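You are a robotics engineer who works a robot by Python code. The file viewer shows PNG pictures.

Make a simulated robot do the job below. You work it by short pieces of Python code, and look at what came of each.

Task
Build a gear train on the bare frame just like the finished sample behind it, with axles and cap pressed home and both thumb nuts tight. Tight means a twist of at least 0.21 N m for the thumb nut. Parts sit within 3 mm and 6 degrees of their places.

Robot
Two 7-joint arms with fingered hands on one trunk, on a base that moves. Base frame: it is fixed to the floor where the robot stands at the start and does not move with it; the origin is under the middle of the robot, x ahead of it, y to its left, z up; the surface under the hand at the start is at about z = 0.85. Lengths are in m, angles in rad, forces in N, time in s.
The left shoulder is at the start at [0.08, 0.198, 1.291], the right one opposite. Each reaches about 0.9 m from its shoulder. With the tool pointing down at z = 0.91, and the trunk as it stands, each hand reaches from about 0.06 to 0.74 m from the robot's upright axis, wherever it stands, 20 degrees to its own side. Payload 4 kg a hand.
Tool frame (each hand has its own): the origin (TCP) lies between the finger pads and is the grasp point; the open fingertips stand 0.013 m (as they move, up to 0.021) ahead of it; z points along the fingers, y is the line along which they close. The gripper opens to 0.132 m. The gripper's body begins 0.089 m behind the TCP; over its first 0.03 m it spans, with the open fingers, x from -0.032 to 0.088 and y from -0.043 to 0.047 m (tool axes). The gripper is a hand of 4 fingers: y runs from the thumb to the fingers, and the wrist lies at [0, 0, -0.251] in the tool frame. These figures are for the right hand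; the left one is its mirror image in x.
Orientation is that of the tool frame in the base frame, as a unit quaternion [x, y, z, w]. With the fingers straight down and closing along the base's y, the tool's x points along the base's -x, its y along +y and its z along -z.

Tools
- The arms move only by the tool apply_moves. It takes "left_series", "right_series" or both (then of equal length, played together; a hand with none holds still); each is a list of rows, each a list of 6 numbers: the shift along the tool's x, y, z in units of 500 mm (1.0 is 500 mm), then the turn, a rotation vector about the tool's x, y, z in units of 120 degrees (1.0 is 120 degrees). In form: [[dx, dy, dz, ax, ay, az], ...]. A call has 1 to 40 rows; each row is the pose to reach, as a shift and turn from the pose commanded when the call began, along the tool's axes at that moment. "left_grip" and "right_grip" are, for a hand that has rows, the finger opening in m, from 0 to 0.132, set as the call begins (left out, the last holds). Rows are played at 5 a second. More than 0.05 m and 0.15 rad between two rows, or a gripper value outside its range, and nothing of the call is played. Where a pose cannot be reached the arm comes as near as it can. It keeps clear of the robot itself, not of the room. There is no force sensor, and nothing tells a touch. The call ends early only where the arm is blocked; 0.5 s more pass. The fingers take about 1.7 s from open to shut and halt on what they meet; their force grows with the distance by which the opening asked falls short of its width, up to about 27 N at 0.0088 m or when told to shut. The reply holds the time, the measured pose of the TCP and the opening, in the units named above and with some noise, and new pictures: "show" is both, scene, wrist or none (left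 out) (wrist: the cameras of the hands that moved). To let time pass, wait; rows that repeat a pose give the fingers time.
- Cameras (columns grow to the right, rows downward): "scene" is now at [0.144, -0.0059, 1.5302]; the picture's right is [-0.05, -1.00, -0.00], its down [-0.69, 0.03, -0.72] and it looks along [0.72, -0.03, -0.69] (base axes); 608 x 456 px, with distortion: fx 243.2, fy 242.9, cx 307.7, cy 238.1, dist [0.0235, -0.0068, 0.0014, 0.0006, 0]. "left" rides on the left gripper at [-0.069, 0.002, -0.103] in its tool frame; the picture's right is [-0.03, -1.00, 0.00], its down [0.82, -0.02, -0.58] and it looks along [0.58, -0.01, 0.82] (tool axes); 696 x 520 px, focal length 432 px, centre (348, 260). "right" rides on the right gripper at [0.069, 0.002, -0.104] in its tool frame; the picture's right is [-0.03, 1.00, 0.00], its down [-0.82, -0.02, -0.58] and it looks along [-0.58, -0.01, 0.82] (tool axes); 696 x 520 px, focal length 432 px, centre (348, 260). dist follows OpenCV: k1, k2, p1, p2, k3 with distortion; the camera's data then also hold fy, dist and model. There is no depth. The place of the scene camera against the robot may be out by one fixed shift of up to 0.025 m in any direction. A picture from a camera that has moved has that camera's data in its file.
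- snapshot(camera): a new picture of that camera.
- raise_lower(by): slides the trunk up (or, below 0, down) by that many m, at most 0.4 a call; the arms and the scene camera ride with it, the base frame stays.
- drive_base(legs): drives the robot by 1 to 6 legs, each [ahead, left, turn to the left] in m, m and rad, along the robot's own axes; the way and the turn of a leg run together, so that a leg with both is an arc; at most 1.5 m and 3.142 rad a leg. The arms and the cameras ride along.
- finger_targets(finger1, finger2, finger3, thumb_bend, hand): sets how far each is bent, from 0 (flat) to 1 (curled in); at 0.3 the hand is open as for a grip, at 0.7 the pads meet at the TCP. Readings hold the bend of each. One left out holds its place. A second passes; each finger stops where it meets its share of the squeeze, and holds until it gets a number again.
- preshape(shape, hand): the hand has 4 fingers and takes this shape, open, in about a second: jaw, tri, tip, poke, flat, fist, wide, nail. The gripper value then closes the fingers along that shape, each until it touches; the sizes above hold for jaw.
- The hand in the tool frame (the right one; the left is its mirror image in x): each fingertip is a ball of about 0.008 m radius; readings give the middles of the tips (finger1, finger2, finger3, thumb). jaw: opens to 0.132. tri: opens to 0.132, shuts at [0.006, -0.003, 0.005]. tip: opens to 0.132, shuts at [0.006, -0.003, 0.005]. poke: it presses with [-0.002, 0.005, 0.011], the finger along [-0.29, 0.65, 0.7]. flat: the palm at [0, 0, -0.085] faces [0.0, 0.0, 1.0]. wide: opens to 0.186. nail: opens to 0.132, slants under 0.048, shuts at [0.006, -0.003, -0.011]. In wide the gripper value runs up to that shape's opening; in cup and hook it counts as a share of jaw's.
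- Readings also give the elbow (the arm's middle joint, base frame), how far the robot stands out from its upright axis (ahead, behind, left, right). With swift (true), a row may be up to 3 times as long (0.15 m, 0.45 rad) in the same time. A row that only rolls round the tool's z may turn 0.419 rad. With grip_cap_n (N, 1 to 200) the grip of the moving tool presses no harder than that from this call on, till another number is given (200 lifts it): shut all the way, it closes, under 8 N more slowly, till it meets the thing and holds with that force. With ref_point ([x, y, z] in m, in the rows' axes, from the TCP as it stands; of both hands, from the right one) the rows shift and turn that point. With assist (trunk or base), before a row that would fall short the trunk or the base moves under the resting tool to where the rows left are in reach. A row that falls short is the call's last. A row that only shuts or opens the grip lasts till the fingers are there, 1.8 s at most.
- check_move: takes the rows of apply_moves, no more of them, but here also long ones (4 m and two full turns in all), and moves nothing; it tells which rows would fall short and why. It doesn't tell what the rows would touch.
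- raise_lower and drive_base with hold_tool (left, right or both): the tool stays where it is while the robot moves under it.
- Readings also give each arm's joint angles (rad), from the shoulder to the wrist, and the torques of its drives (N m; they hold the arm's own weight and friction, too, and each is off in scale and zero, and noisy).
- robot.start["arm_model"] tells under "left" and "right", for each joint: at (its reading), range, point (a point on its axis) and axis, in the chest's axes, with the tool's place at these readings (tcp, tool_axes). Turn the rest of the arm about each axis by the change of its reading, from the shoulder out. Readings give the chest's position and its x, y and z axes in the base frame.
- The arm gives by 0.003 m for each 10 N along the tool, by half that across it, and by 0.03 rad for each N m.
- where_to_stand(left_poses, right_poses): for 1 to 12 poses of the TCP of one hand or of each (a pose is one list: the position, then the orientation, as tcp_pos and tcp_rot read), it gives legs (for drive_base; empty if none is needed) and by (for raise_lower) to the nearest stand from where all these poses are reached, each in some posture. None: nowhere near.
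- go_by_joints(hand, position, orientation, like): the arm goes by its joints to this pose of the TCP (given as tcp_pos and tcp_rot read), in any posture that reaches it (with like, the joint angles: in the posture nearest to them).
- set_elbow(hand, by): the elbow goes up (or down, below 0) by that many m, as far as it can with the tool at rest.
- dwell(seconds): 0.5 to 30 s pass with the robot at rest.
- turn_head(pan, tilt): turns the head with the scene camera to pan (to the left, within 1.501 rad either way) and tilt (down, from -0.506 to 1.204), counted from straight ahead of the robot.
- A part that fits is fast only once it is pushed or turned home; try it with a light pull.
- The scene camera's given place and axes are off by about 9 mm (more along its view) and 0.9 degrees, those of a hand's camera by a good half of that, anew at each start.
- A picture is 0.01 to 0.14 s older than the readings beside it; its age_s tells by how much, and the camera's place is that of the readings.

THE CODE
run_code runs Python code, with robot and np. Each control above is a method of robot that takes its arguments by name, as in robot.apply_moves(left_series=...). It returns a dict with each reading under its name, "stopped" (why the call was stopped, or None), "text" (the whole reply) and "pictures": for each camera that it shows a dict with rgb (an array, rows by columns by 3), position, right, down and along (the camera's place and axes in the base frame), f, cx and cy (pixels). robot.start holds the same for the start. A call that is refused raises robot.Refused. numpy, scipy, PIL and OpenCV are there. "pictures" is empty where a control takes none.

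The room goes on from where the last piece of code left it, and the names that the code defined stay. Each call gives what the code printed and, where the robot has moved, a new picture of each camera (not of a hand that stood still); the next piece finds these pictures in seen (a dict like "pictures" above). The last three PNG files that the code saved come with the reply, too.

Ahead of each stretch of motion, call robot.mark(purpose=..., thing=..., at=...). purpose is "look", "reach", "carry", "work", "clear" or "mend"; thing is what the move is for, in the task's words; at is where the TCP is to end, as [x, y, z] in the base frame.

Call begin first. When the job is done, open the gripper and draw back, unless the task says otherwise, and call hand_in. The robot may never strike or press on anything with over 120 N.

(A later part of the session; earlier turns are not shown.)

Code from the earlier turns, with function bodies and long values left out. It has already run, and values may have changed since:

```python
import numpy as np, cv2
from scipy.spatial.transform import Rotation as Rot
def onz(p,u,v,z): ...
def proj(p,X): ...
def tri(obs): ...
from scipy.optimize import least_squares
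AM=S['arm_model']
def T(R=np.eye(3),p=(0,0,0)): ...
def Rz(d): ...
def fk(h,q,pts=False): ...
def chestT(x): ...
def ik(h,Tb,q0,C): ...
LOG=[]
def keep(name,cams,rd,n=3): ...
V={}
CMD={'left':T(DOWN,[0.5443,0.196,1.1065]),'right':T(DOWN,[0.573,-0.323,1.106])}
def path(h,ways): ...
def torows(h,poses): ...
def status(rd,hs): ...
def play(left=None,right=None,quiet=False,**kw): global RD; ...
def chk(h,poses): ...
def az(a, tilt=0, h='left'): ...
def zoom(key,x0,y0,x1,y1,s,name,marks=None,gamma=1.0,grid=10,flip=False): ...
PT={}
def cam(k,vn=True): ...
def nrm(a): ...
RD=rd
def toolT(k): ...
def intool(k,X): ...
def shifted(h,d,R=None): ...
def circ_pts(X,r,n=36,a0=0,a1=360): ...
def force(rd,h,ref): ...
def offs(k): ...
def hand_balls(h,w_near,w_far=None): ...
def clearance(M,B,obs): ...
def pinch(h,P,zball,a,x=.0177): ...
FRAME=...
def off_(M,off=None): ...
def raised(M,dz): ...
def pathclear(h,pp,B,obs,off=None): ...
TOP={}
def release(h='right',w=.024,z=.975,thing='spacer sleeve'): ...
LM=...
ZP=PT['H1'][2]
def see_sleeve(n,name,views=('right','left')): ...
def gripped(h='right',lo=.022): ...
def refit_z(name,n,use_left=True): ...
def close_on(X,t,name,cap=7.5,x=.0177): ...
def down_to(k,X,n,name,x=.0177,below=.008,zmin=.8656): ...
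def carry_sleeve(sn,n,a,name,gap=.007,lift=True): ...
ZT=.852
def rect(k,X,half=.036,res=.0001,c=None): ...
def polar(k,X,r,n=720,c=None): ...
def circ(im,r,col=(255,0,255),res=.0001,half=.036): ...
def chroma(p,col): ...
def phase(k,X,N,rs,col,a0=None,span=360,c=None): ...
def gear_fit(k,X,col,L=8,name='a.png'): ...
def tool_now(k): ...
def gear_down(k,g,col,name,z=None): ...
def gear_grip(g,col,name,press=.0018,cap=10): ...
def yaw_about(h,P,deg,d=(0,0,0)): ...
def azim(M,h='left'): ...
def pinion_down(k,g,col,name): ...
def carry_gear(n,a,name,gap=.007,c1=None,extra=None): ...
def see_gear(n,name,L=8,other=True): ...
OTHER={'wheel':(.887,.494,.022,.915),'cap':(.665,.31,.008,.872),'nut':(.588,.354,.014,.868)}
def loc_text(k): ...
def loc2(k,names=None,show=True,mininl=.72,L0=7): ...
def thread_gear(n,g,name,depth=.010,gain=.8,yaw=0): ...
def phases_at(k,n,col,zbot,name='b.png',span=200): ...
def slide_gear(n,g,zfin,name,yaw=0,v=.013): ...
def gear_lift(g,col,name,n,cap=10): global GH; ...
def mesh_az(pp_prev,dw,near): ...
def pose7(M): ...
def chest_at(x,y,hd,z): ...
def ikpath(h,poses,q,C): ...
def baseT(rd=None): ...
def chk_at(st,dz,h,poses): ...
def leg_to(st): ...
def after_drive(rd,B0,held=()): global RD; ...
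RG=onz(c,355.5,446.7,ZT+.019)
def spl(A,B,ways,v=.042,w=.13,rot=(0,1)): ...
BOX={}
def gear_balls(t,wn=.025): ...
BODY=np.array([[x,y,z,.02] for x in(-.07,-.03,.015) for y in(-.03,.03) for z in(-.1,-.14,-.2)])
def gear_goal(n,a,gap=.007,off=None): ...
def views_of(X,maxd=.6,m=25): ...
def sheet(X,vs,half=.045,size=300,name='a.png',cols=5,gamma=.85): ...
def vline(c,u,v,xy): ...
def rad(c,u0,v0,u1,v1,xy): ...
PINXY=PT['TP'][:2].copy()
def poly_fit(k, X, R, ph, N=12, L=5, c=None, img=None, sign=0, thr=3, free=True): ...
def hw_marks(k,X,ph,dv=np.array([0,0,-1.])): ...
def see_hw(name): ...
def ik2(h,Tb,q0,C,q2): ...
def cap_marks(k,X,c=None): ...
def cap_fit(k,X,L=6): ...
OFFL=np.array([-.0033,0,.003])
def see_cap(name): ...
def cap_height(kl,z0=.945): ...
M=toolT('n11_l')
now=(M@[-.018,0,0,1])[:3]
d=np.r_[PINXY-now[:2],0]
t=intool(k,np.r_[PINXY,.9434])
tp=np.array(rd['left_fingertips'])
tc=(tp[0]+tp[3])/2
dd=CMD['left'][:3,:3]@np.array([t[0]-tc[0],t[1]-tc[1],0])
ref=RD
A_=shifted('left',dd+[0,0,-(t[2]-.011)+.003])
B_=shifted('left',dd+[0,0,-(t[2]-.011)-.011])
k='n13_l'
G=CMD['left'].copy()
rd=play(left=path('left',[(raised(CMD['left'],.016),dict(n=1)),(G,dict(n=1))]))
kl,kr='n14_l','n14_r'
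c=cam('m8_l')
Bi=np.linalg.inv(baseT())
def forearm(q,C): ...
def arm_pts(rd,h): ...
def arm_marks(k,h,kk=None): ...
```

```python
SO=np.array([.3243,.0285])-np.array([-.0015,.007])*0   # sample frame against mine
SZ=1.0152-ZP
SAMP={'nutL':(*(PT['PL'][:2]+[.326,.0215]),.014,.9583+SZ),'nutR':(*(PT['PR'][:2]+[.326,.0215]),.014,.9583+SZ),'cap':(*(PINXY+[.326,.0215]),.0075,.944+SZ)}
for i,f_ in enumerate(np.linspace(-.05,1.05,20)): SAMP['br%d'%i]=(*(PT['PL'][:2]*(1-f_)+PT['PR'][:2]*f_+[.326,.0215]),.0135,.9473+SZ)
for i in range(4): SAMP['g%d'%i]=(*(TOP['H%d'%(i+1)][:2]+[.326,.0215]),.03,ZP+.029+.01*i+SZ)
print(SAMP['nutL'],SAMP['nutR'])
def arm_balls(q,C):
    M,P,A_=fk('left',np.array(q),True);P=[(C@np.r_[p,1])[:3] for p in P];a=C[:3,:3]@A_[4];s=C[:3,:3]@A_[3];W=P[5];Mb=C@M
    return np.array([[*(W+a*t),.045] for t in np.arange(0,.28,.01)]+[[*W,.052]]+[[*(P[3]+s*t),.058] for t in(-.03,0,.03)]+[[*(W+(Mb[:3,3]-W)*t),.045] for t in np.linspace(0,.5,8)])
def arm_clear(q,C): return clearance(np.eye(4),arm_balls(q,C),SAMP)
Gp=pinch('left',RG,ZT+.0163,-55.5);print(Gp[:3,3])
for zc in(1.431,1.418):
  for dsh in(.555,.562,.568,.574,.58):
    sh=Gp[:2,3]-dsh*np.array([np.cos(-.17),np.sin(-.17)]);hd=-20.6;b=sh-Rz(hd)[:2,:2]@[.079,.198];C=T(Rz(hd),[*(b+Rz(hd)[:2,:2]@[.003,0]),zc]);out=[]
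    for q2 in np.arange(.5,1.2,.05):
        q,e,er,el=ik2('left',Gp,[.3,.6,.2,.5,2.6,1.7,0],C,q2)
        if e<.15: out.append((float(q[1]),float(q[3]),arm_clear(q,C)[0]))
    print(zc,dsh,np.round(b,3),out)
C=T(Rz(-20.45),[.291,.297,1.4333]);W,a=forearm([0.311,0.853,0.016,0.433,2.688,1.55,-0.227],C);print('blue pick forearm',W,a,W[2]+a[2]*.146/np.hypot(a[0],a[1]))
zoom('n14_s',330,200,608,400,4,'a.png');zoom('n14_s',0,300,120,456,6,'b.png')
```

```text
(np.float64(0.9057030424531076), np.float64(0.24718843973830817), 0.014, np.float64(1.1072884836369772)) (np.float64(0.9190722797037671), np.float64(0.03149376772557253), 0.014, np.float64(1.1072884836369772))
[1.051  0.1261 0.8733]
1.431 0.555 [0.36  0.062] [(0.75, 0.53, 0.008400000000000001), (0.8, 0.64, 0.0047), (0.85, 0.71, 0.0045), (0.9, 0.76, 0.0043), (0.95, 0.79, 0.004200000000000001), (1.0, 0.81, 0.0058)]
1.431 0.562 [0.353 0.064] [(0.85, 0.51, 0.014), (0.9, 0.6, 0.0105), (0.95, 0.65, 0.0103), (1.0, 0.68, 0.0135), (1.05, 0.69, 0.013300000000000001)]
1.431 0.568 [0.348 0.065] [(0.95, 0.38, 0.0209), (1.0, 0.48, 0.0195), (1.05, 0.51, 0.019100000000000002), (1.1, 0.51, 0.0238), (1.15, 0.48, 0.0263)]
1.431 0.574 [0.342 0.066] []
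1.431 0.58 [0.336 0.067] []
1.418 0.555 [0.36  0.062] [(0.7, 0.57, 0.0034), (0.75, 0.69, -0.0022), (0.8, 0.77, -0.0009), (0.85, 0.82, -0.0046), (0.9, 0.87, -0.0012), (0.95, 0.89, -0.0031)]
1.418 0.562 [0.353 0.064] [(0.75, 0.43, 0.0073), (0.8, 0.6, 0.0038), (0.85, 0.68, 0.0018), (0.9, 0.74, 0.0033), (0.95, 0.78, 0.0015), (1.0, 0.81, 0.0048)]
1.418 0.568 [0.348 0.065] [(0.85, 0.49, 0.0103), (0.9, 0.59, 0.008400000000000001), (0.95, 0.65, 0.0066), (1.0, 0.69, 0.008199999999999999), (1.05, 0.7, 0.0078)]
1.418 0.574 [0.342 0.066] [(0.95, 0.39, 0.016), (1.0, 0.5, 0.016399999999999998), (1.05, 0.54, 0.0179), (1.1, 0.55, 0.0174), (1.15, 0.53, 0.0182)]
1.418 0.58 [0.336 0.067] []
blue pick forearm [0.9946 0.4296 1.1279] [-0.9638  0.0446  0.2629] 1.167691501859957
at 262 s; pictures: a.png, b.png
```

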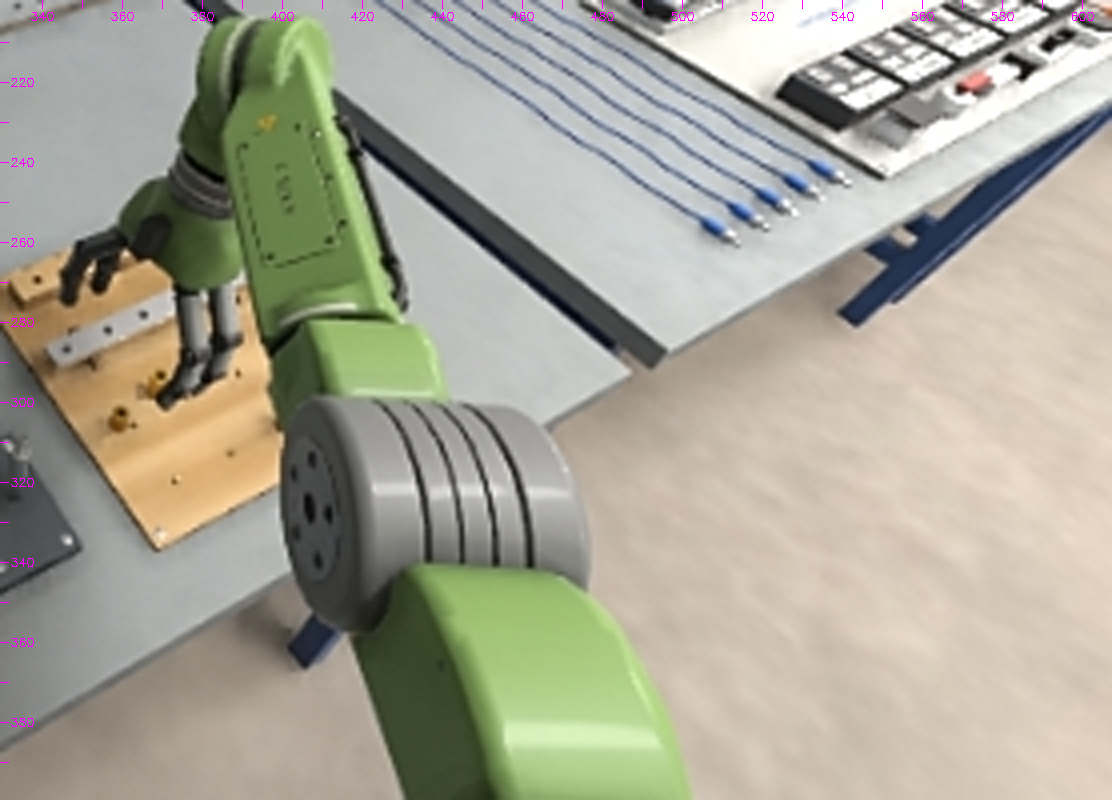

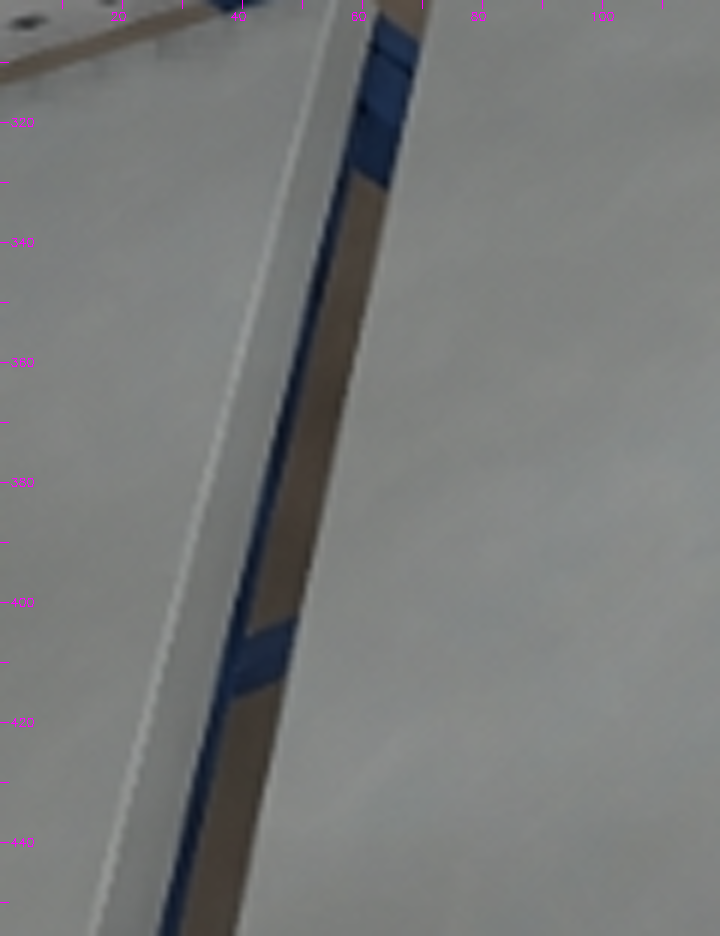

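```python
def ikj(h,Tb,q0,C,j,val):
    Tc=np.linalg.inv(C)@Tb;rg=np.array(AM[h]['range']);q0=np.array(q0,float);q0[j]=val;q0=np.clip(q0,rg[:,0]+.011,rg[:,1]-.011)
    def f(q):
        M=fk(h,q);return np.r_[(M[:3,3]-Tc[:3,3])*100,Rot.from_matrix(M[:3,:3]@Tc[:3,:3].T).as_rotvec()*20,(q[j]-val)*5,(q-q0)*.002]
    o=least_squares(f,q0,bounds=(rg[:,0]+.01,rg[:,1]-.01));return o.x,float(np.linalg.norm(o.fun[:3])*10)
for zc in(1.431,1.418):
  for dsh in(.55,.56,.565,.57,.574,.578):
    sh=Gp[:2,3]-dsh*np.array([np.cos(-.17),np.sin(-.17)]);hd=-20.6;b=sh-Rz(hd)[:2,:2]@[.079,.198];C=T(Rz(hd),[*(b+Rz(hd)[:2,:2]@[.003,0]),zc]);out=[]
    for q4 in (.06,.15,.25,.35,.45,.55,.65):
      for s0 in ([.3,.6,.4,.5,2.6,1.7,0],[.3,1.3,-.43,.5,2.6,1.7,0]):
        q,e=ikj('left',Gp,s0,C,3,q4)
        if e<.15:
            r=(round(q4,2),round(float(q[2]),2),round(arm_clear(q,C)[0]*1000))
            if r not in out: out.append(r)
    print(zc,dsh,out)
```

```text
1.431 0.55 [(0.06, 0.43, 27), (0.15, 0.41, 22), (0.25, 0.37, 18), (0.35, 0.31, 14), (0.45, 0.23, 10), (0.55, 0.14, 6), (0.65, 0.02, 4)]
1.431 0.56 [(0.06, 0.24, 31), (0.06, -0.32, 45), (0.15, 0.24, 26), (0.15, -0.44, 44), (0.25, 0.21, 22), (0.35, 0.15, 17), (0.45, 0.07, 14), (0.55, -0.04, 11), (0.65, -0.19, 9)]
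1.431 0.565 [(0.06, 0.05, 36), (0.06, -0.13, 40), (0.15, 0.11, 30), (0.15, -0.31, 40), (0.25, 0.1, 24), (0.25, -0.42, 38), (0.35, 0.04, 20), (0.45, -0.05, 17), (0.55, -0.18, 15)]
1.431 0.57 [(0.25, -0.16, 31), (0.35, -0.19, 26)]
1.431 0.574 []
1.431 0.578 []
1.418 0.55 [(0.06, 0.53, 22), (0.15, 0.5, 18), (0.25, 0.46, 13), (0.35, 0.4, 9), (0.45, 0.32, 5), (0.55, 0.23, 1), (0.65, 0.13, -2)]
1.418 0.56 [(0.06, 0.38, 25), (0.15, 0.37, 21), (0.25, 0.33, 16), (0.35, 0.27, 12), (0.45, 0.19, 8), (0.55, 0.09, 5), (0.65, -0.03, 2)]
1.418 0.565 [(0.06, 0.29, 28), (0.06, -0.37, 44), (0.15, 0.28, 23), (0.25, 0.25, 18), (0.35, 0.19, 14), (0.45, 0.11, 10), (0.55, 0.0, 7), (0.65, -0.14, 5)]
1.418 0.57 [(0.06, 0.15, 31), (0.06, -0.23, 41), (0.15, 0.17, 26), (0.15, -0.36, 40), (0.25, 0.14, 20), (0.35, 0.09, 16), (0.45, 0.0, 13), (0.55, -0.12, 10), (0.65, -0.33, 10)]
1.418 0.574 [(0.15, 0.02, 30), (0.15, -0.21, 36), (0.25, 0.03, 24), (0.25, -0.35, 34), (0.35, -0.02, 19), (0.35, -0.43, 31), (0.45, -0.12, 16), (0.45, -0.44, 25), (0.55, -0.35, 17)]
1.418 0.578 []
at 262 s; pictures: none, as the robot has not moved
```

```python
c=cam('n14_s');print('right foot',onz(c,404,365,0),onz(c,402,362,0))
SP=(.350,.0645,-20.6);bx,by,bh=RD['robot x, y, heading'];P1=np.array([.975,.43,.96]);P0=P1-[SP[0]-bx,SP[1]-by,0]
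G=T(az(-68),P0);robot.mark(purpose='reach',thing='red gear',at=list(Gp[:3,3]))
pp=spl(CMD['left'],G,[(.655,.265,.99),(.745,.45,.968)],v=.045)
Bs=np.vstack([hand_balls('left',.04),BODY]);cs_=[pathclear('left',pp,Bs,o_,OFFL) for o_ in (FRAME,OTHER,BOX)];print(cs_);print([np.round(p[:3,3],3).tolist() for p in pp])
r=robot.check_move(left_series=torows('left',pp))['text'];assert 'every row' in r,r
assert min(c_[0] for c_ in cs_)>.012
rd=play(left=pp,left_grip=.04,grip_cap_n=10)
print(chk_at(SP,0,'left',[T(az(-62),[1.035,.31,.94]),T(az(-56),[1.049,.19,.93]),raised(Gp,.03),Gp]))
keep('o1',['left'],RD)
```

```text
right foot [ 0.5375 -0.5207  0.    ] [ 0.5565 -0.5206  0.    ]
[(0.0218, 'PLst', 2), (0.1177, 'nut', 5), (0.08209999999999999, 'box0_13', 5)]
[[0.572, 0.2, 0.985], [0.607, 0.223, 0.989], [0.639, 0.249, 0.99], [0.667, 0.28, 0.989], [0.691, 0.314, 0.985], [0.71, 0.351, 0.98], [0.726, 0.389, 0.975], [0.739, 0.428, 0.97], [0.749, 0.469, 0.966], [0.755, 0.51, 0.964], [0.759, 0.551, 0.962], [0.76, 0.593, 0.961], [0.76, 0.635, 0.96], [0.76, 0.654, 0.96]]
t=266.4 left pos [0.7564 0.6544 0.9628] err mm [-3.3  0.7  2.8] rot err deg [ 0.    0.   -0.08] grip 0.0392 stop None
    q [0.773, 0.304, 0.714, 0.707, 2.407, 2.133, -0.768] tau [-0.22, 15.59, 13.78, 6.74, -0.18, -0.04, 0.06]
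every row is in reach
at 266 s; pictures: scene, left
```

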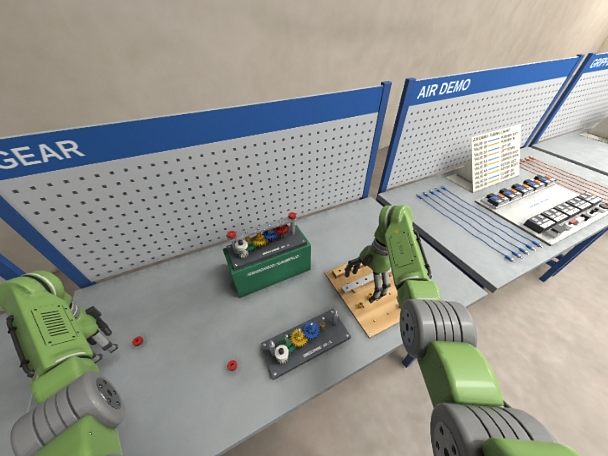

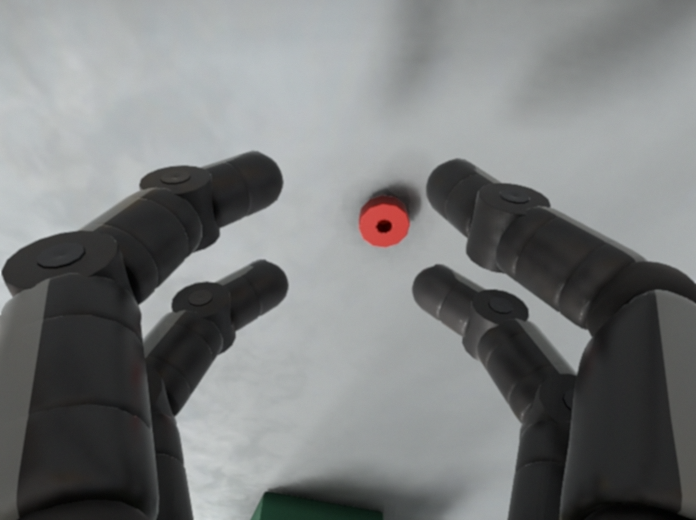

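```python
k='o1_l';NUTB=poly_fit(k,onz(cam(k),384,226,ZT+.015),.0137,0,sign=0,L=4);print({a:NUTB[a] for a in NUTB if a!='E'})
leg=leg_to(SP);leg=[leg[0]*.985,leg[1]*.985,leg[2]];print(leg)
B0=baseT();rd=robot.drive_base(legs=[leg]);after_drive(rd,B0);print(rd['left_joint angles'],rd['right_joint angles'])
keep('o2',['left','right','scene'],RD)
C=chestT(RD);sh=(C@[.076,.198,0,1])[:3];print('shoulder',sh,'d',nrm(Gp[:2,3]-sh[:2]))
c=cam('o2_l');corn=[[.9568,.2935,ZT],[.8347,.2874,ZT],[.9749,.0046,ZT],[.957,.2926,1.0]]
zoom('o2_l',0,0,696,520,2,'a.png',marks=[(proj(c,corn),(255,0,255)),(proj(c,circ_pts(RG,.0153,24)),(0,255,0))],gamma=.8)
```

```text
{'X': array([0.7939, 0.6161, 0.867 ]), 'ph': np.float64(-14.0771213725027), 'R': np.float64(0.0136610557859756), 'inl': np.float64(0.9583333333333334)}
[0.27613675675029775, -0.1317609328680799, 0.0004621740891680992]
left meas [0.9746 0.4313 0.9629] pred cmd [0.9755 0.4307 0.96  ] rot diff [-0.1   0.06 -0.16]
right meas [ 0.8452 -0.3261  0.9853] pred cmd [ 0.8474 -0.328   0.9823] rot diff [-0.08  0.05 -0.  ]
[0.3516, 0.0635, -0.357] [0.356, 0.0657, 1.4226] None [0.699, 0.275, 0.636, 0.31]
[0.771, 0.305, 0.712, 0.705, 2.407, 2.133, -0.768] [0.099, 0.487, 0.679, 0.483, 2.541, 2.267, -1.412]
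shoulder [0.4964 0.2247 1.4222] d 0.563272168139456
at 269 s; pictures: scene, right, left, a.png
```

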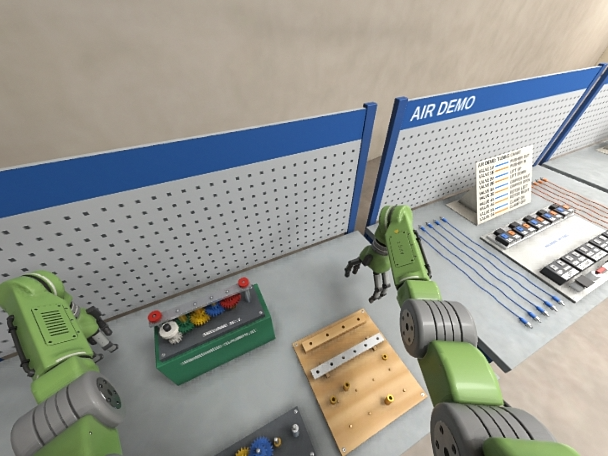

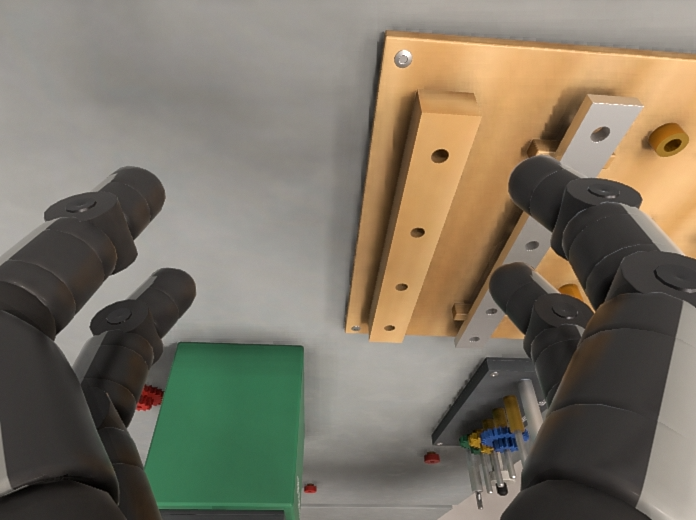

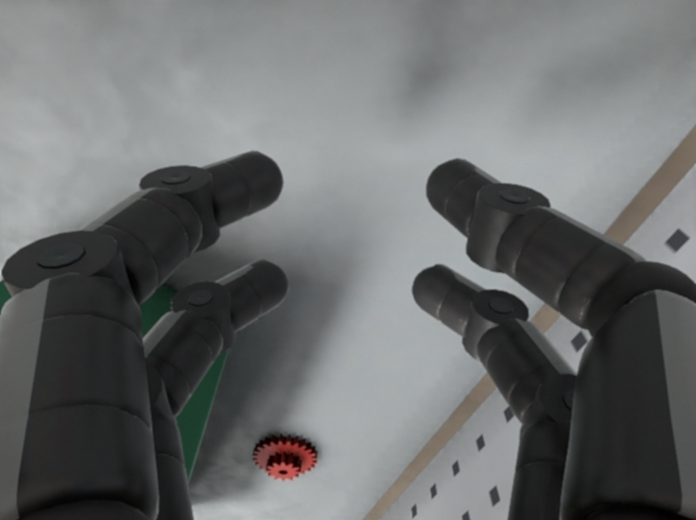

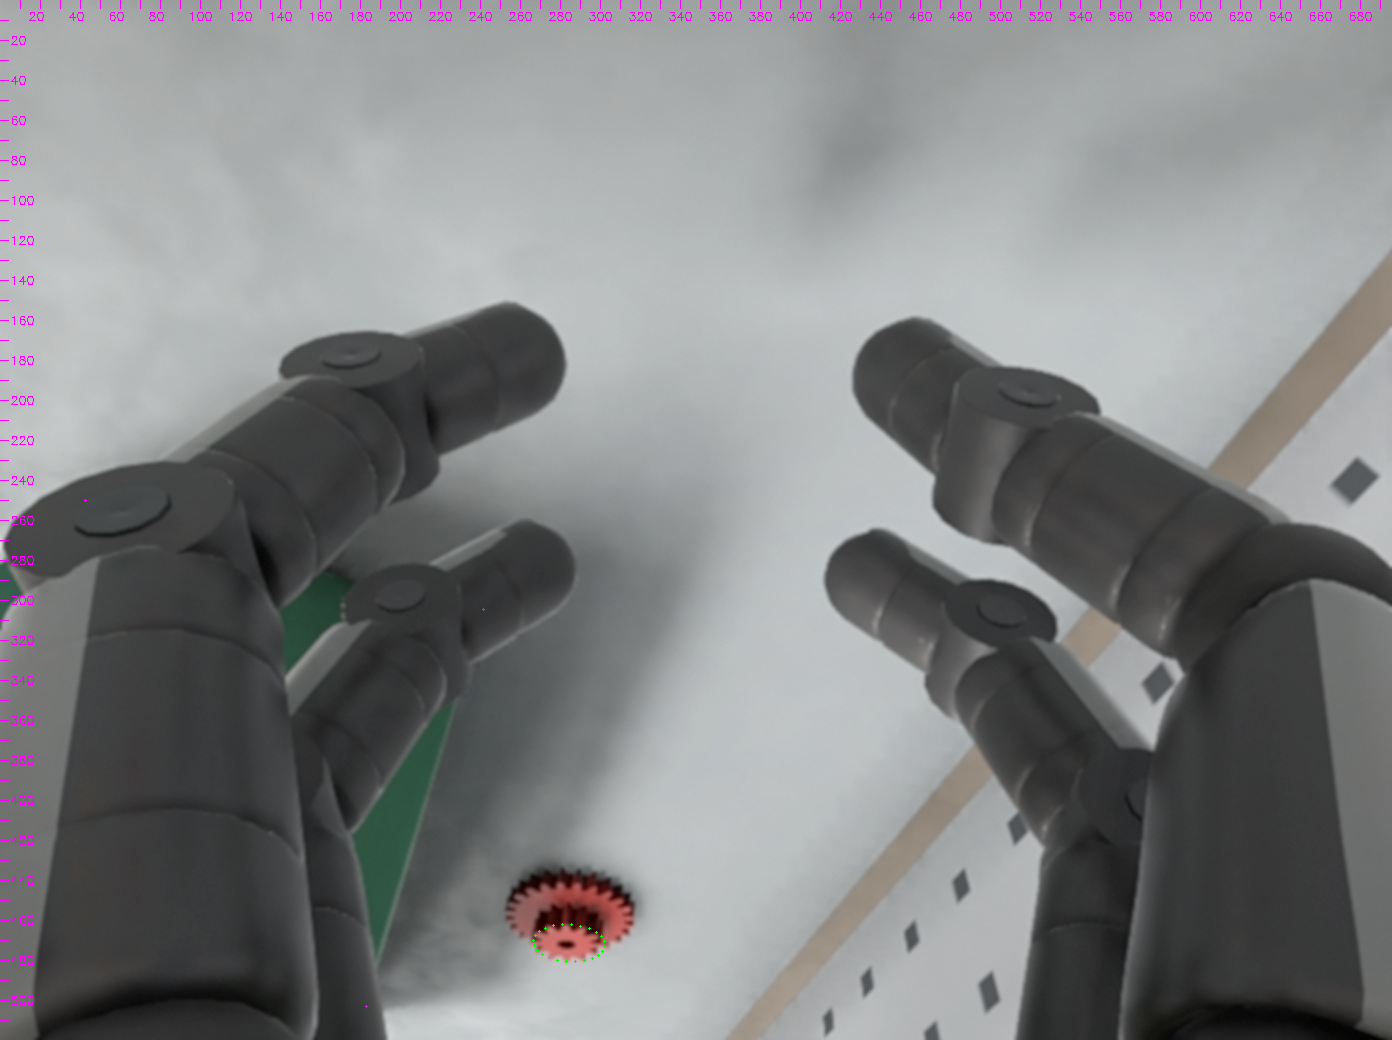

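```python
cs=cam('o2_s');cr=cam('o2_r')
mk=[(proj(cs,circ_pts([v[0],v[1],v[3]],v[2],16)),(255,0,255)) for n_,v in SAMP.items() if n_ in('nutL','nutR','cap','br5','br14')]
zoom('o2_s',130,260,290,390,7,'a.png',marks=mk)
print('box from right cam',[np.round(onz(cr,u,v,ZT),4) for u,v in((304,346),(178,343))],vline(cr,299,506,onz(cr,304,346,ZT)[:2]))
print('nut tri',tri([(cam('o2_s'),154.7,316.2),(cam('p0_s'),*proj(cam('p0_s'),[.9057,.247,1.107])[0])]))
BOXF={}
for i,x in enumerate((-.051,0,.051)):
    for j,y in enumerate(np.linspace(.012,.283,56)): BOXF['b%d_%d'%(i,j)]=(0.9048-.063*(y-.146)+x,y,.0105,1.016)
HB=np.vstack([hand_balls('left',.04),[[x,y,z,.012] for x in(-.023,0,.02) for y in(-.035,.035) for z in(-.1,-.12,-.15)],[[x,y,z,.012] for x in(-.076,-.05) for y in(-.012,.012) for z in(-.1,-.12,-.14)]])
H=off_(raised(Gp,.032),OFFL)
pp=spl(CMD['left'],H,[(1.033,.355,.958),(1.052,.24,.945)],v=.03,rot=(0,.7))
print(pathclear('left',pp+[off_(Gp,OFFL)],HB,{**BOXF,**SAMP},OFFL));C=chestT(RD);q=np.array(RD['left_joint angles'])
for M in pp+[off_(Gp,OFFL)]:
    N=M.copy();N[:3,3]+=OFFL;q,e,er=ik('left',N,q,C);print(np.round(N[:3,3],3),np.round(q,2),round(e,1),arm_clear(q,C))
chk('left',pp+[off_(Gp,OFFL)])
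```

```text
box from right cam [array([ 0.8456, -0.0147,  0.852 ]), array([ 0.9751, -0.0044,  0.852 ])] [ 0.841  -0.0149  0.9999]
nut tri (array([0.8981, 0.2451, 1.1112]), [array([ 0.3, -0.1]), array([-0.2, -0. ])])
(0.0183, 'b2_20', 12)
[0.984 0.419 0.963] [ 0.74  0.34  0.68  0.69  2.41  2.12 -0.71] 0.0 (0.0995, 'br0')
[1.002 0.398 0.962] [ 0.69  0.4   0.63  0.67  2.43  2.09 -0.62] 0.0 (0.0862, 'nutL')
[1.019 0.376 0.962] [ 0.64  0.45  0.58  0.65  2.44  2.07 -0.53] 0.0 (0.0737, 'nutL')
[1.031 0.351 0.961] [ 0.59  0.49  0.54  0.63  2.45  2.05 -0.44] 0.0 (0.0624, 'nutL')
[1.04  0.324 0.959] [ 0.54  0.51  0.51  0.63  2.46  2.04 -0.36] 0.0 (0.052700000000000004, 'nutL')
[1.044 0.297 0.957] [ 0.49  0.52  0.5   0.64  2.46  2.03 -0.28] 0.0 (0.0453, 'nutL')
[1.047 0.269 0.954] [ 0.44  0.53  0.48  0.64  2.47  2.02 -0.2 ] 0.0 (0.040600000000000004, 'nutL')
[1.049 0.242 0.948] [ 0.39  0.53  0.46  0.65  2.48  2.01 -0.12] 0.0 (0.0371, 'nutL')
[1.05  0.215 0.941] [ 0.34  0.55  0.43  0.65  2.49  1.98 -0.03] 0.0 (0.0348, 'nutL')
[1.05  0.189 0.932] [0.29 0.57 0.38 0.63 2.51 1.94 0.04] 0.0 (0.0362, 'nutL')
[1.051 0.163 0.922] [0.25 0.61 0.33 0.61 2.54 1.88 0.11] 0.0 (0.0341, 'br7')
[1.051 0.138 0.91 ] [0.2  0.66 0.27 0.58 2.57 1.82 0.19] 0.0 (0.0287, 'br8')
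[1.051 0.126 0.905] [0.18 0.69 0.23 0.56 2.59 1.79 0.22] 0.0 (0.0265, 'br9')
[1.051 0.126 0.873] [0.18 0.8  0.08 0.47 2.66 1.61 0.3 ] 0.0 (0.0105, 'br9')
every row is in reach
left fingertips at the last pose, as now bent (base frame): [[1.018, 0.127, 0.868], [1.038, 0.097, 0.868], [1.084, 0.129, 0.868], [1.064, 0.158, 0.868]]
at 269 s; pictures: scene, a.png
```

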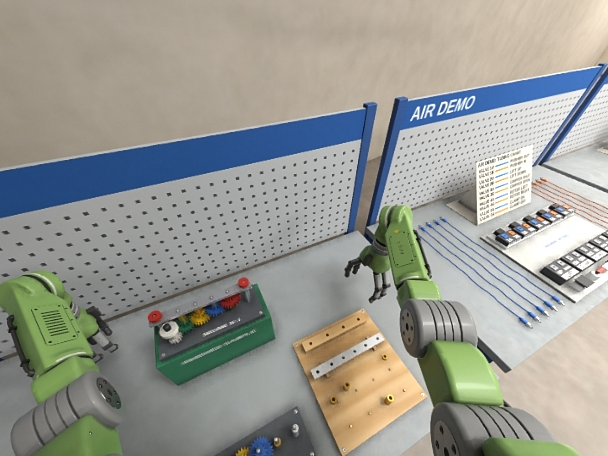

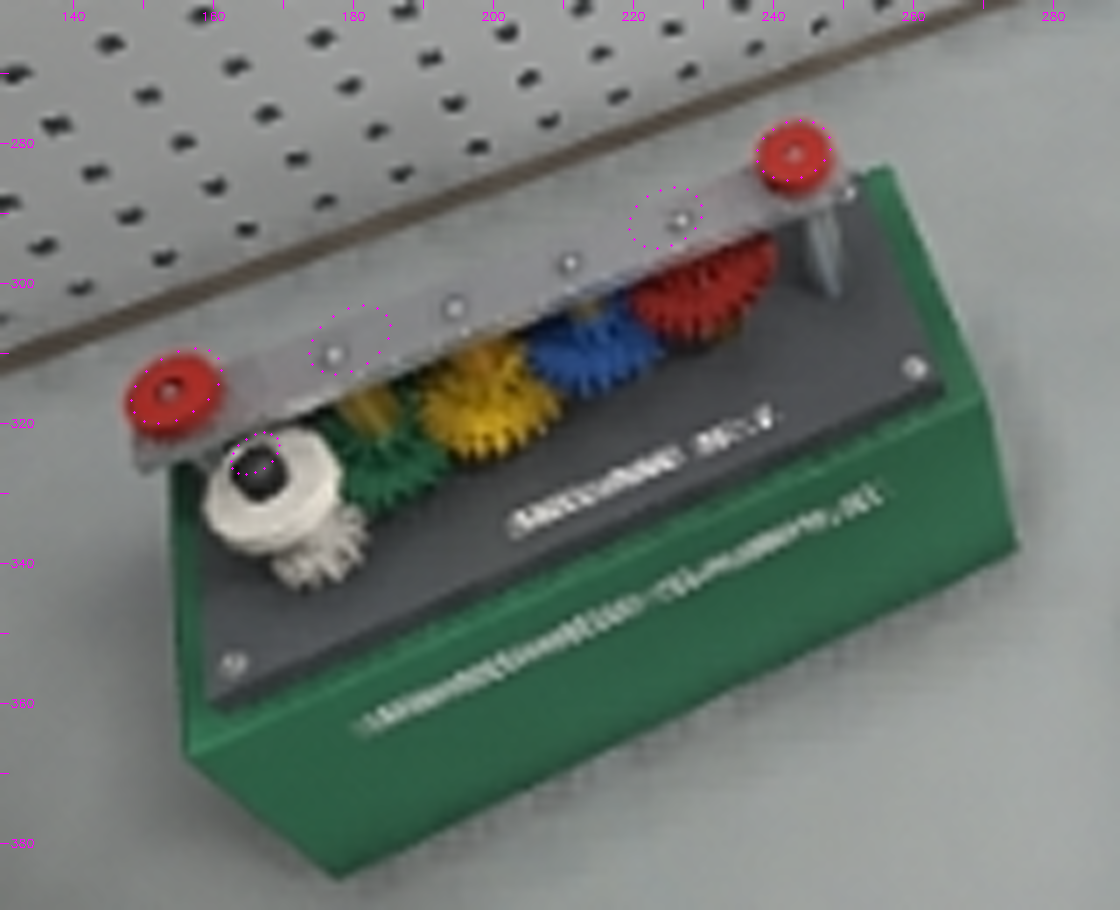

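```python
ref=RD;rd=play(left=pp);print('F',force(rd,'left',ref),rd['chest position'],rd['left_elbow'],arm_clear(rd['left_joint angles'],chestT(rd)))
keep('o3',['left','scene'],RD);k='o3_l';g=gear_fit(k,RG,'red',L=8);print(azim(toolT(k)),offs(k))
zoom('o3_s',60,200,290,400,5,'b.png')
```

```text
t=272.5 left pos [1.0508 0.1271 0.9051] err mm [-3.5  1.   2.8] rot err deg [-0.26  0.01 -0.04] grip 0.0392 stop None
    q [0.188, 0.674, 0.234, 0.586, 2.585, 1.799, 0.206] tau [0.4, 18.12, 13.27, 6.25, 0.05, -0.27, 0.01]
F [-2.6604  0.4018  0.5227] [0.3544, 0.0654, 1.4221] [0.752, 0.1783, 1.2171] (0.024399999999999998, 'br9')
red bore [1.0416 0.137  0.871 ] inl 1.0 wheel offset mm [-0.27  0.38] wheel phase 12.0 (17.6) pinion phase 19.8 (12.0) in tool [-0.013   0.0037  0.0345]
-55.601761226140425 [-0.0028  0.0018  0.0031]
at 273 s; pictures: scene, left, a.png, b.png
```

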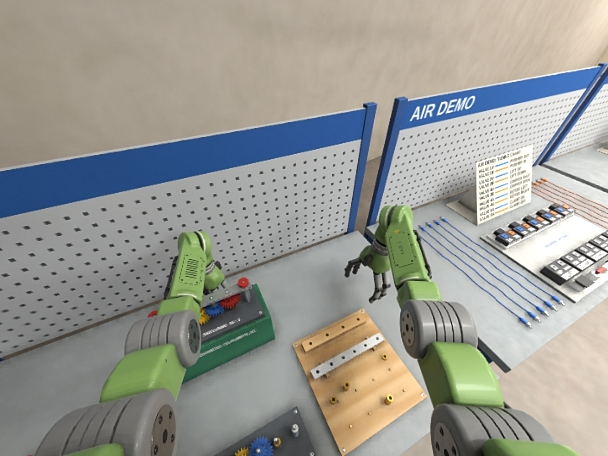

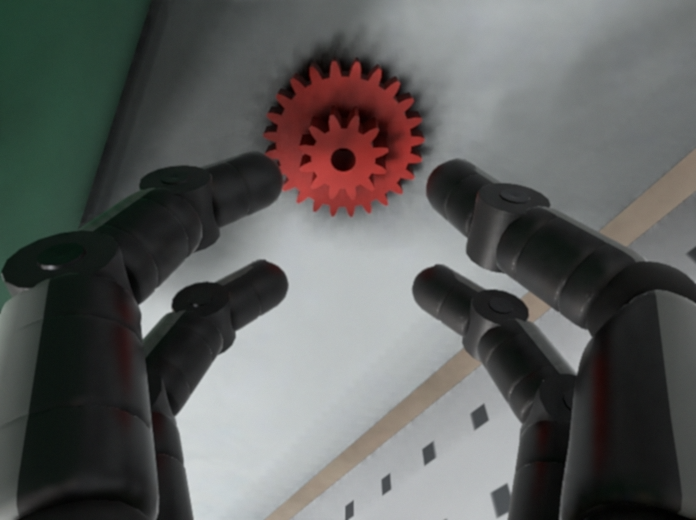

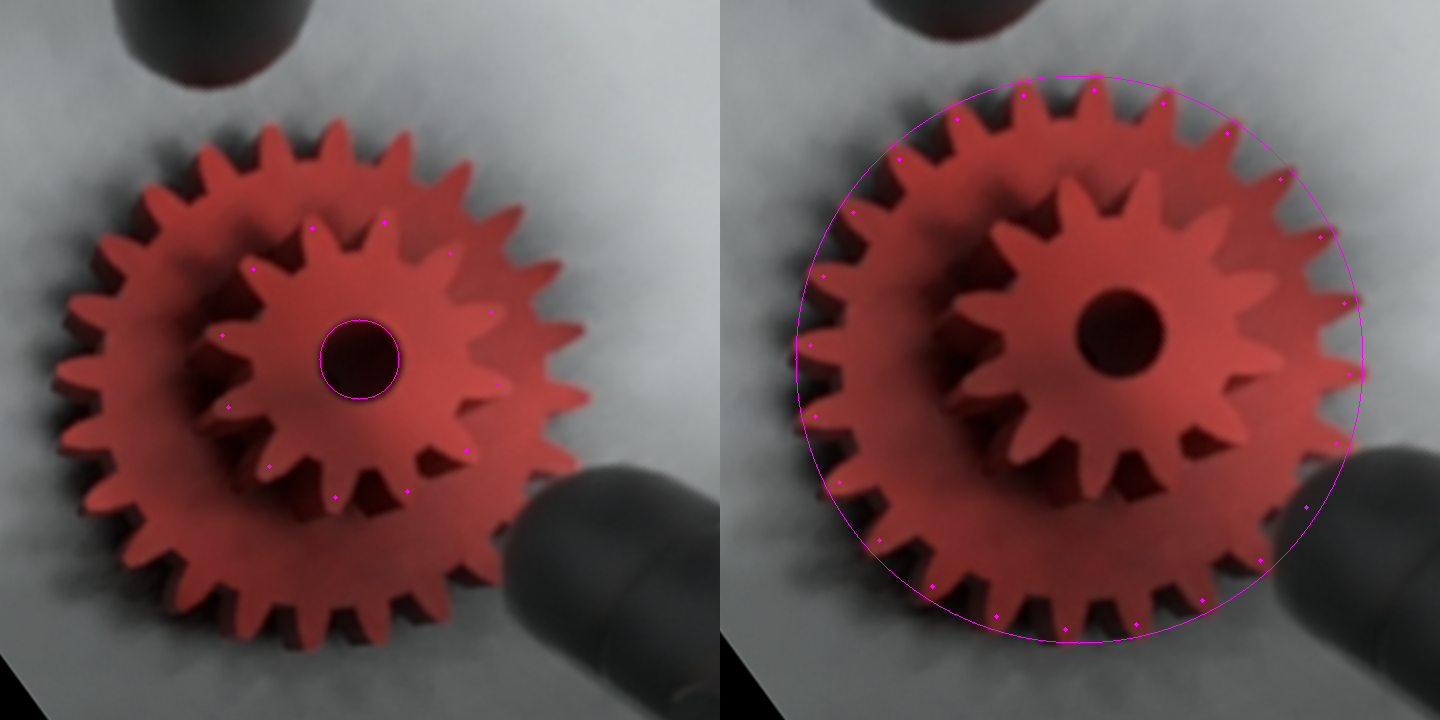

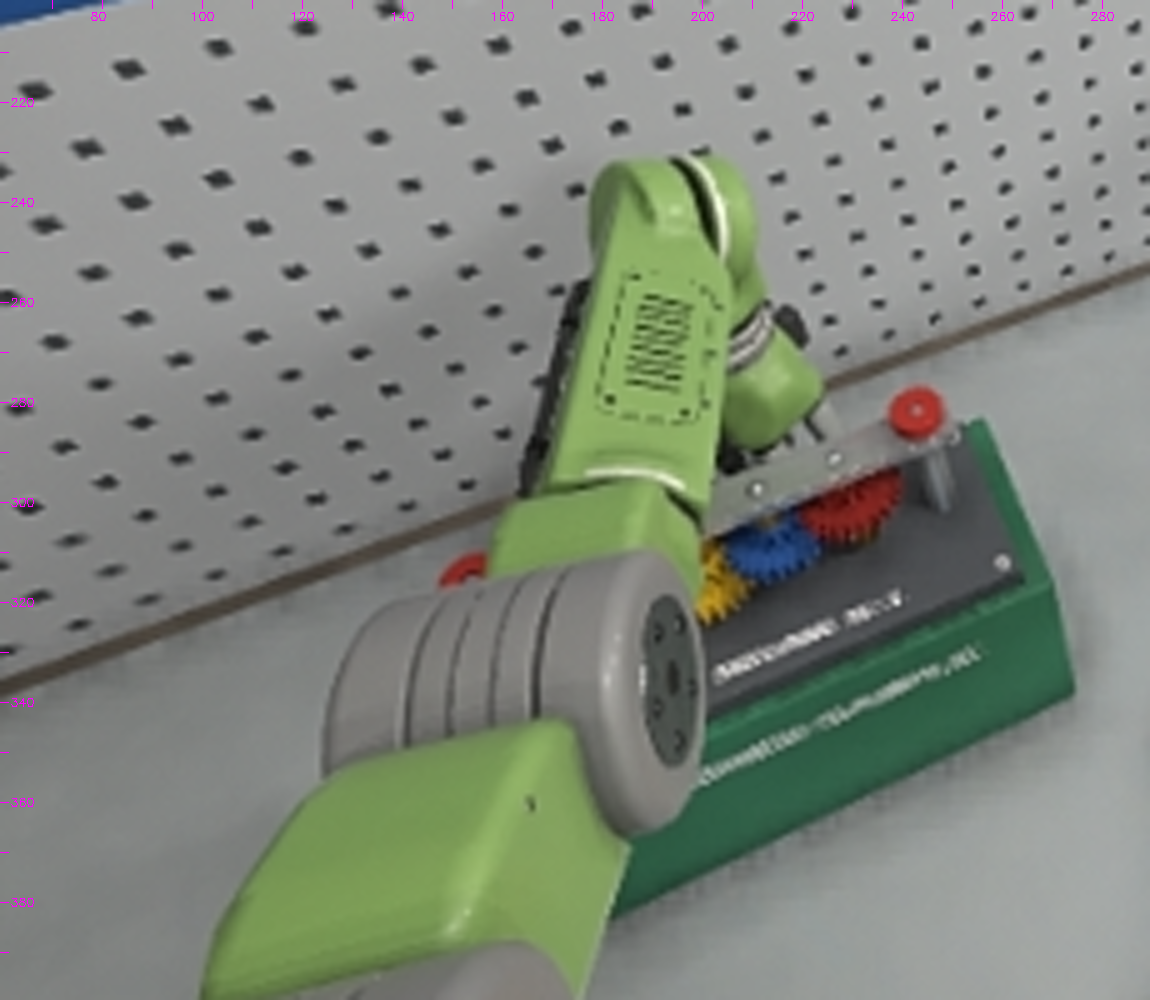

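```python
rd=robot.set_elbow(hand='left',by=0.03);RD=rd;LOG.append(rd);status(rd,['left']);print(rd['left_elbow'],rd['chest position'],arm_clear(rd['left_joint angles'],chestT(rd)));print(rd['text'].split('head pan')[1][:300])
keep('o4',['left'],RD);k='o4_l';g=gear_fit(k,g['X'],'red',L=8);print(azim(toolT(k)),offs(k))
q,e,er=ik('left',pinch('left',g['X'],ZT+.0163,-55.3),rd['left_joint angles'],chestT(rd));print(np.round(q,2),e,arm_clear(q,chestT(rd)))
```

```text
t=273.3 left pos [1.0512 0.1272 0.9049] err mm [-3.1  1.1  2.6] rot err deg [-0.3   0.16 -0.04] grip 0.0392 stop None
    q [0.188, 0.684, 0.255, 0.504, 2.615, 1.731, 0.237] tau [-0.22, 18.39, 13.28, 6.14, -0.23, -0.1, 0.03]
[0.7561, 0.1779, 1.232] [0.3559, 0.0646, 1.4311] (0.030199999999999998, 'br9')
, tilt: [-0.049, 0.761]
red bore [1.0415 0.1368 0.871 ] inl 1.0 wheel offset mm [-0.27  0.39] wheel phase 12.0 (17.0) pinion phase 19.8 (11.5) in tool [-0.013   0.004   0.0343]
-55.60765430076879 [-0.0025  0.0018  0.0028]
[0.18 0.87 0.03 0.39 2.69 1.53 0.34] 0.000527777705837267 (0.0184, 'br10')
at 273 s; pictures: scene, a.png
```

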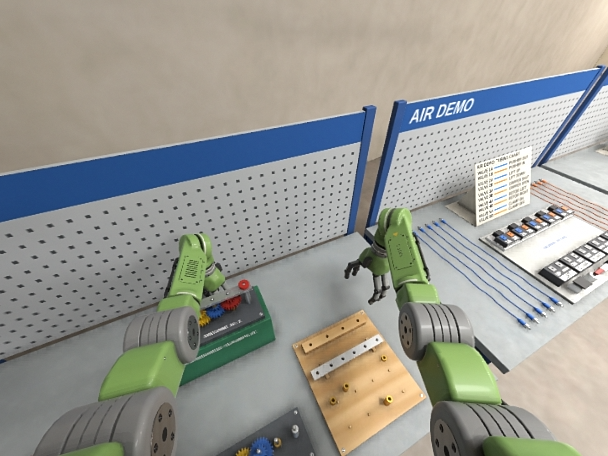

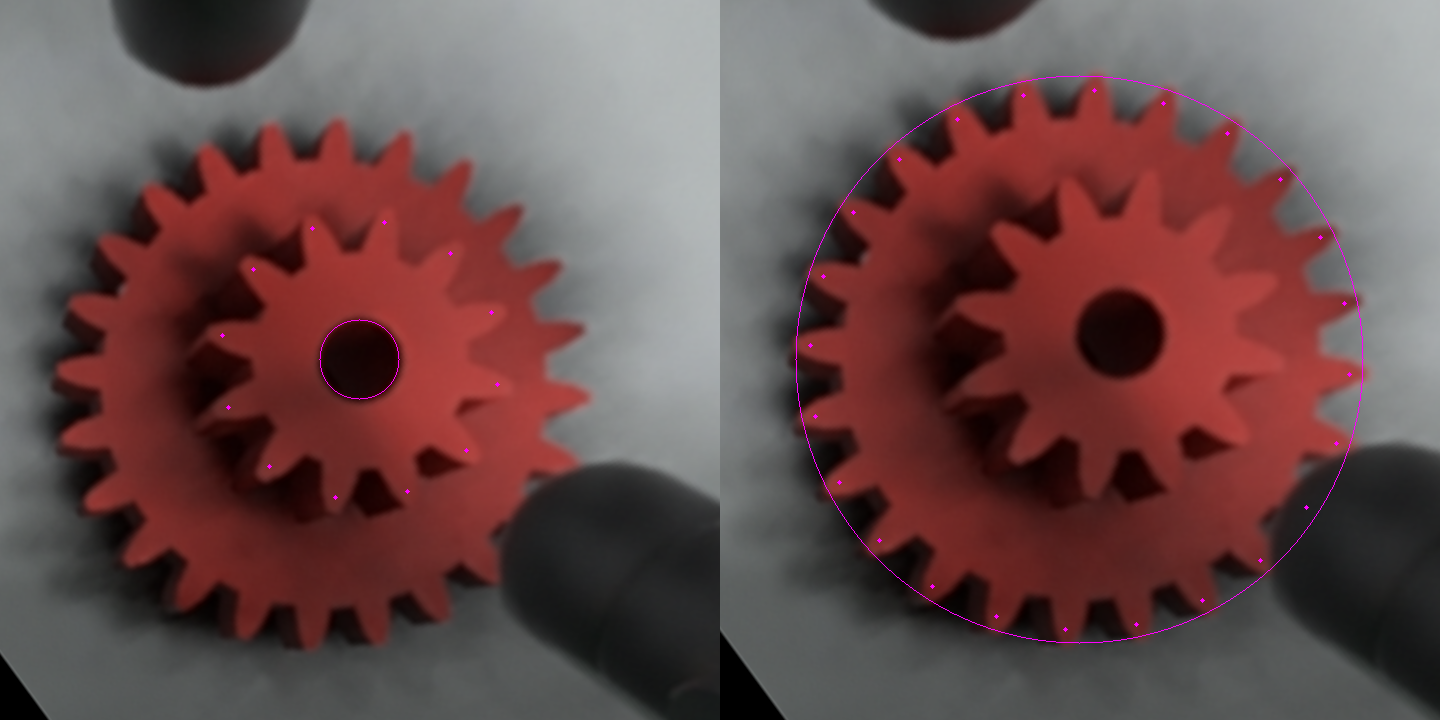

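```python
g=pinion_down('o4_l',g,'red','o5');print(RD['chest position'],arm_clear(RD['left_joint angles'],chestT(RD)))
if abs(g['t'][0]+.0178)<.0013 and abs(g['t'][1])<.002 and g['t'][2]<.0045:
    g=gear_grip(g,'red','o6',press=.001,cap=7.5)
```

```text
move [-0.0006 -0.0063 -0.0318] yaw 0.40027634405029033
t=275.1 left pos [1.0501 0.1216 0.8717] err mm [-3.7  1.7  1.2] rot err deg [-0.26  0.   -0.44] grip 0.0356 stop None
    q [0.178, 0.803, 0.089, 0.426, 2.684, 1.566, 0.316] tau [0.26, 19.36, 13.22, 6.32, -0.06, -0.23, 0.07]
F [ 0.0129 -0.6311 -0.8582] [[-0.0183, 0.0259, 0.0049], [0.0175, 0.0262, 0.0051], [0.0182, -0.0259, 0.0043], [-0.018, -0.0263, 0.0052]]
red bore [1.0419 0.1365 0.871 ] inl 1.0 wheel offset mm [-0.43  0.48] wheel phase 11.9 (10.6) pinion phase 19.7 (9.7) in tool [-0.0172 -0.0005  0.0029]
tool z 0.8730854327643702
[0.356, 0.0645, 1.431] (0.0144, 'br9')
t=276.6 left pos [1.0497 0.1214 0.8716] err mm [-4.1  1.5  2.1] rot err deg [-0.26  0.   -0.44] grip 0.016 stop None
    q [0.178, 0.801, 0.091, 0.428, 2.684, 1.566, 0.318] tau [-0.21, 18.26, 12.38, 6.27, -0.14, -0.22, 0.0]
F [-1.1658  0.4972  2.7688] [[-0.0186, 0.0224, 0.006], [0.0178, 0.007, 0.0058], [0.0184, -0.0071, 0.0058], [-0.0177, -0.0222, 0.0062]]
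red bore [1.041  0.1365 0.871 ] inl 1.0 wheel offset mm [-0.42  0.53] wheel phase 13.0 (9.5) pinion phase 20.8 (9.9) in tool [-0.0176 -0.0003  0.0028]
at 277 s; pictures: scene, left, a.png
```

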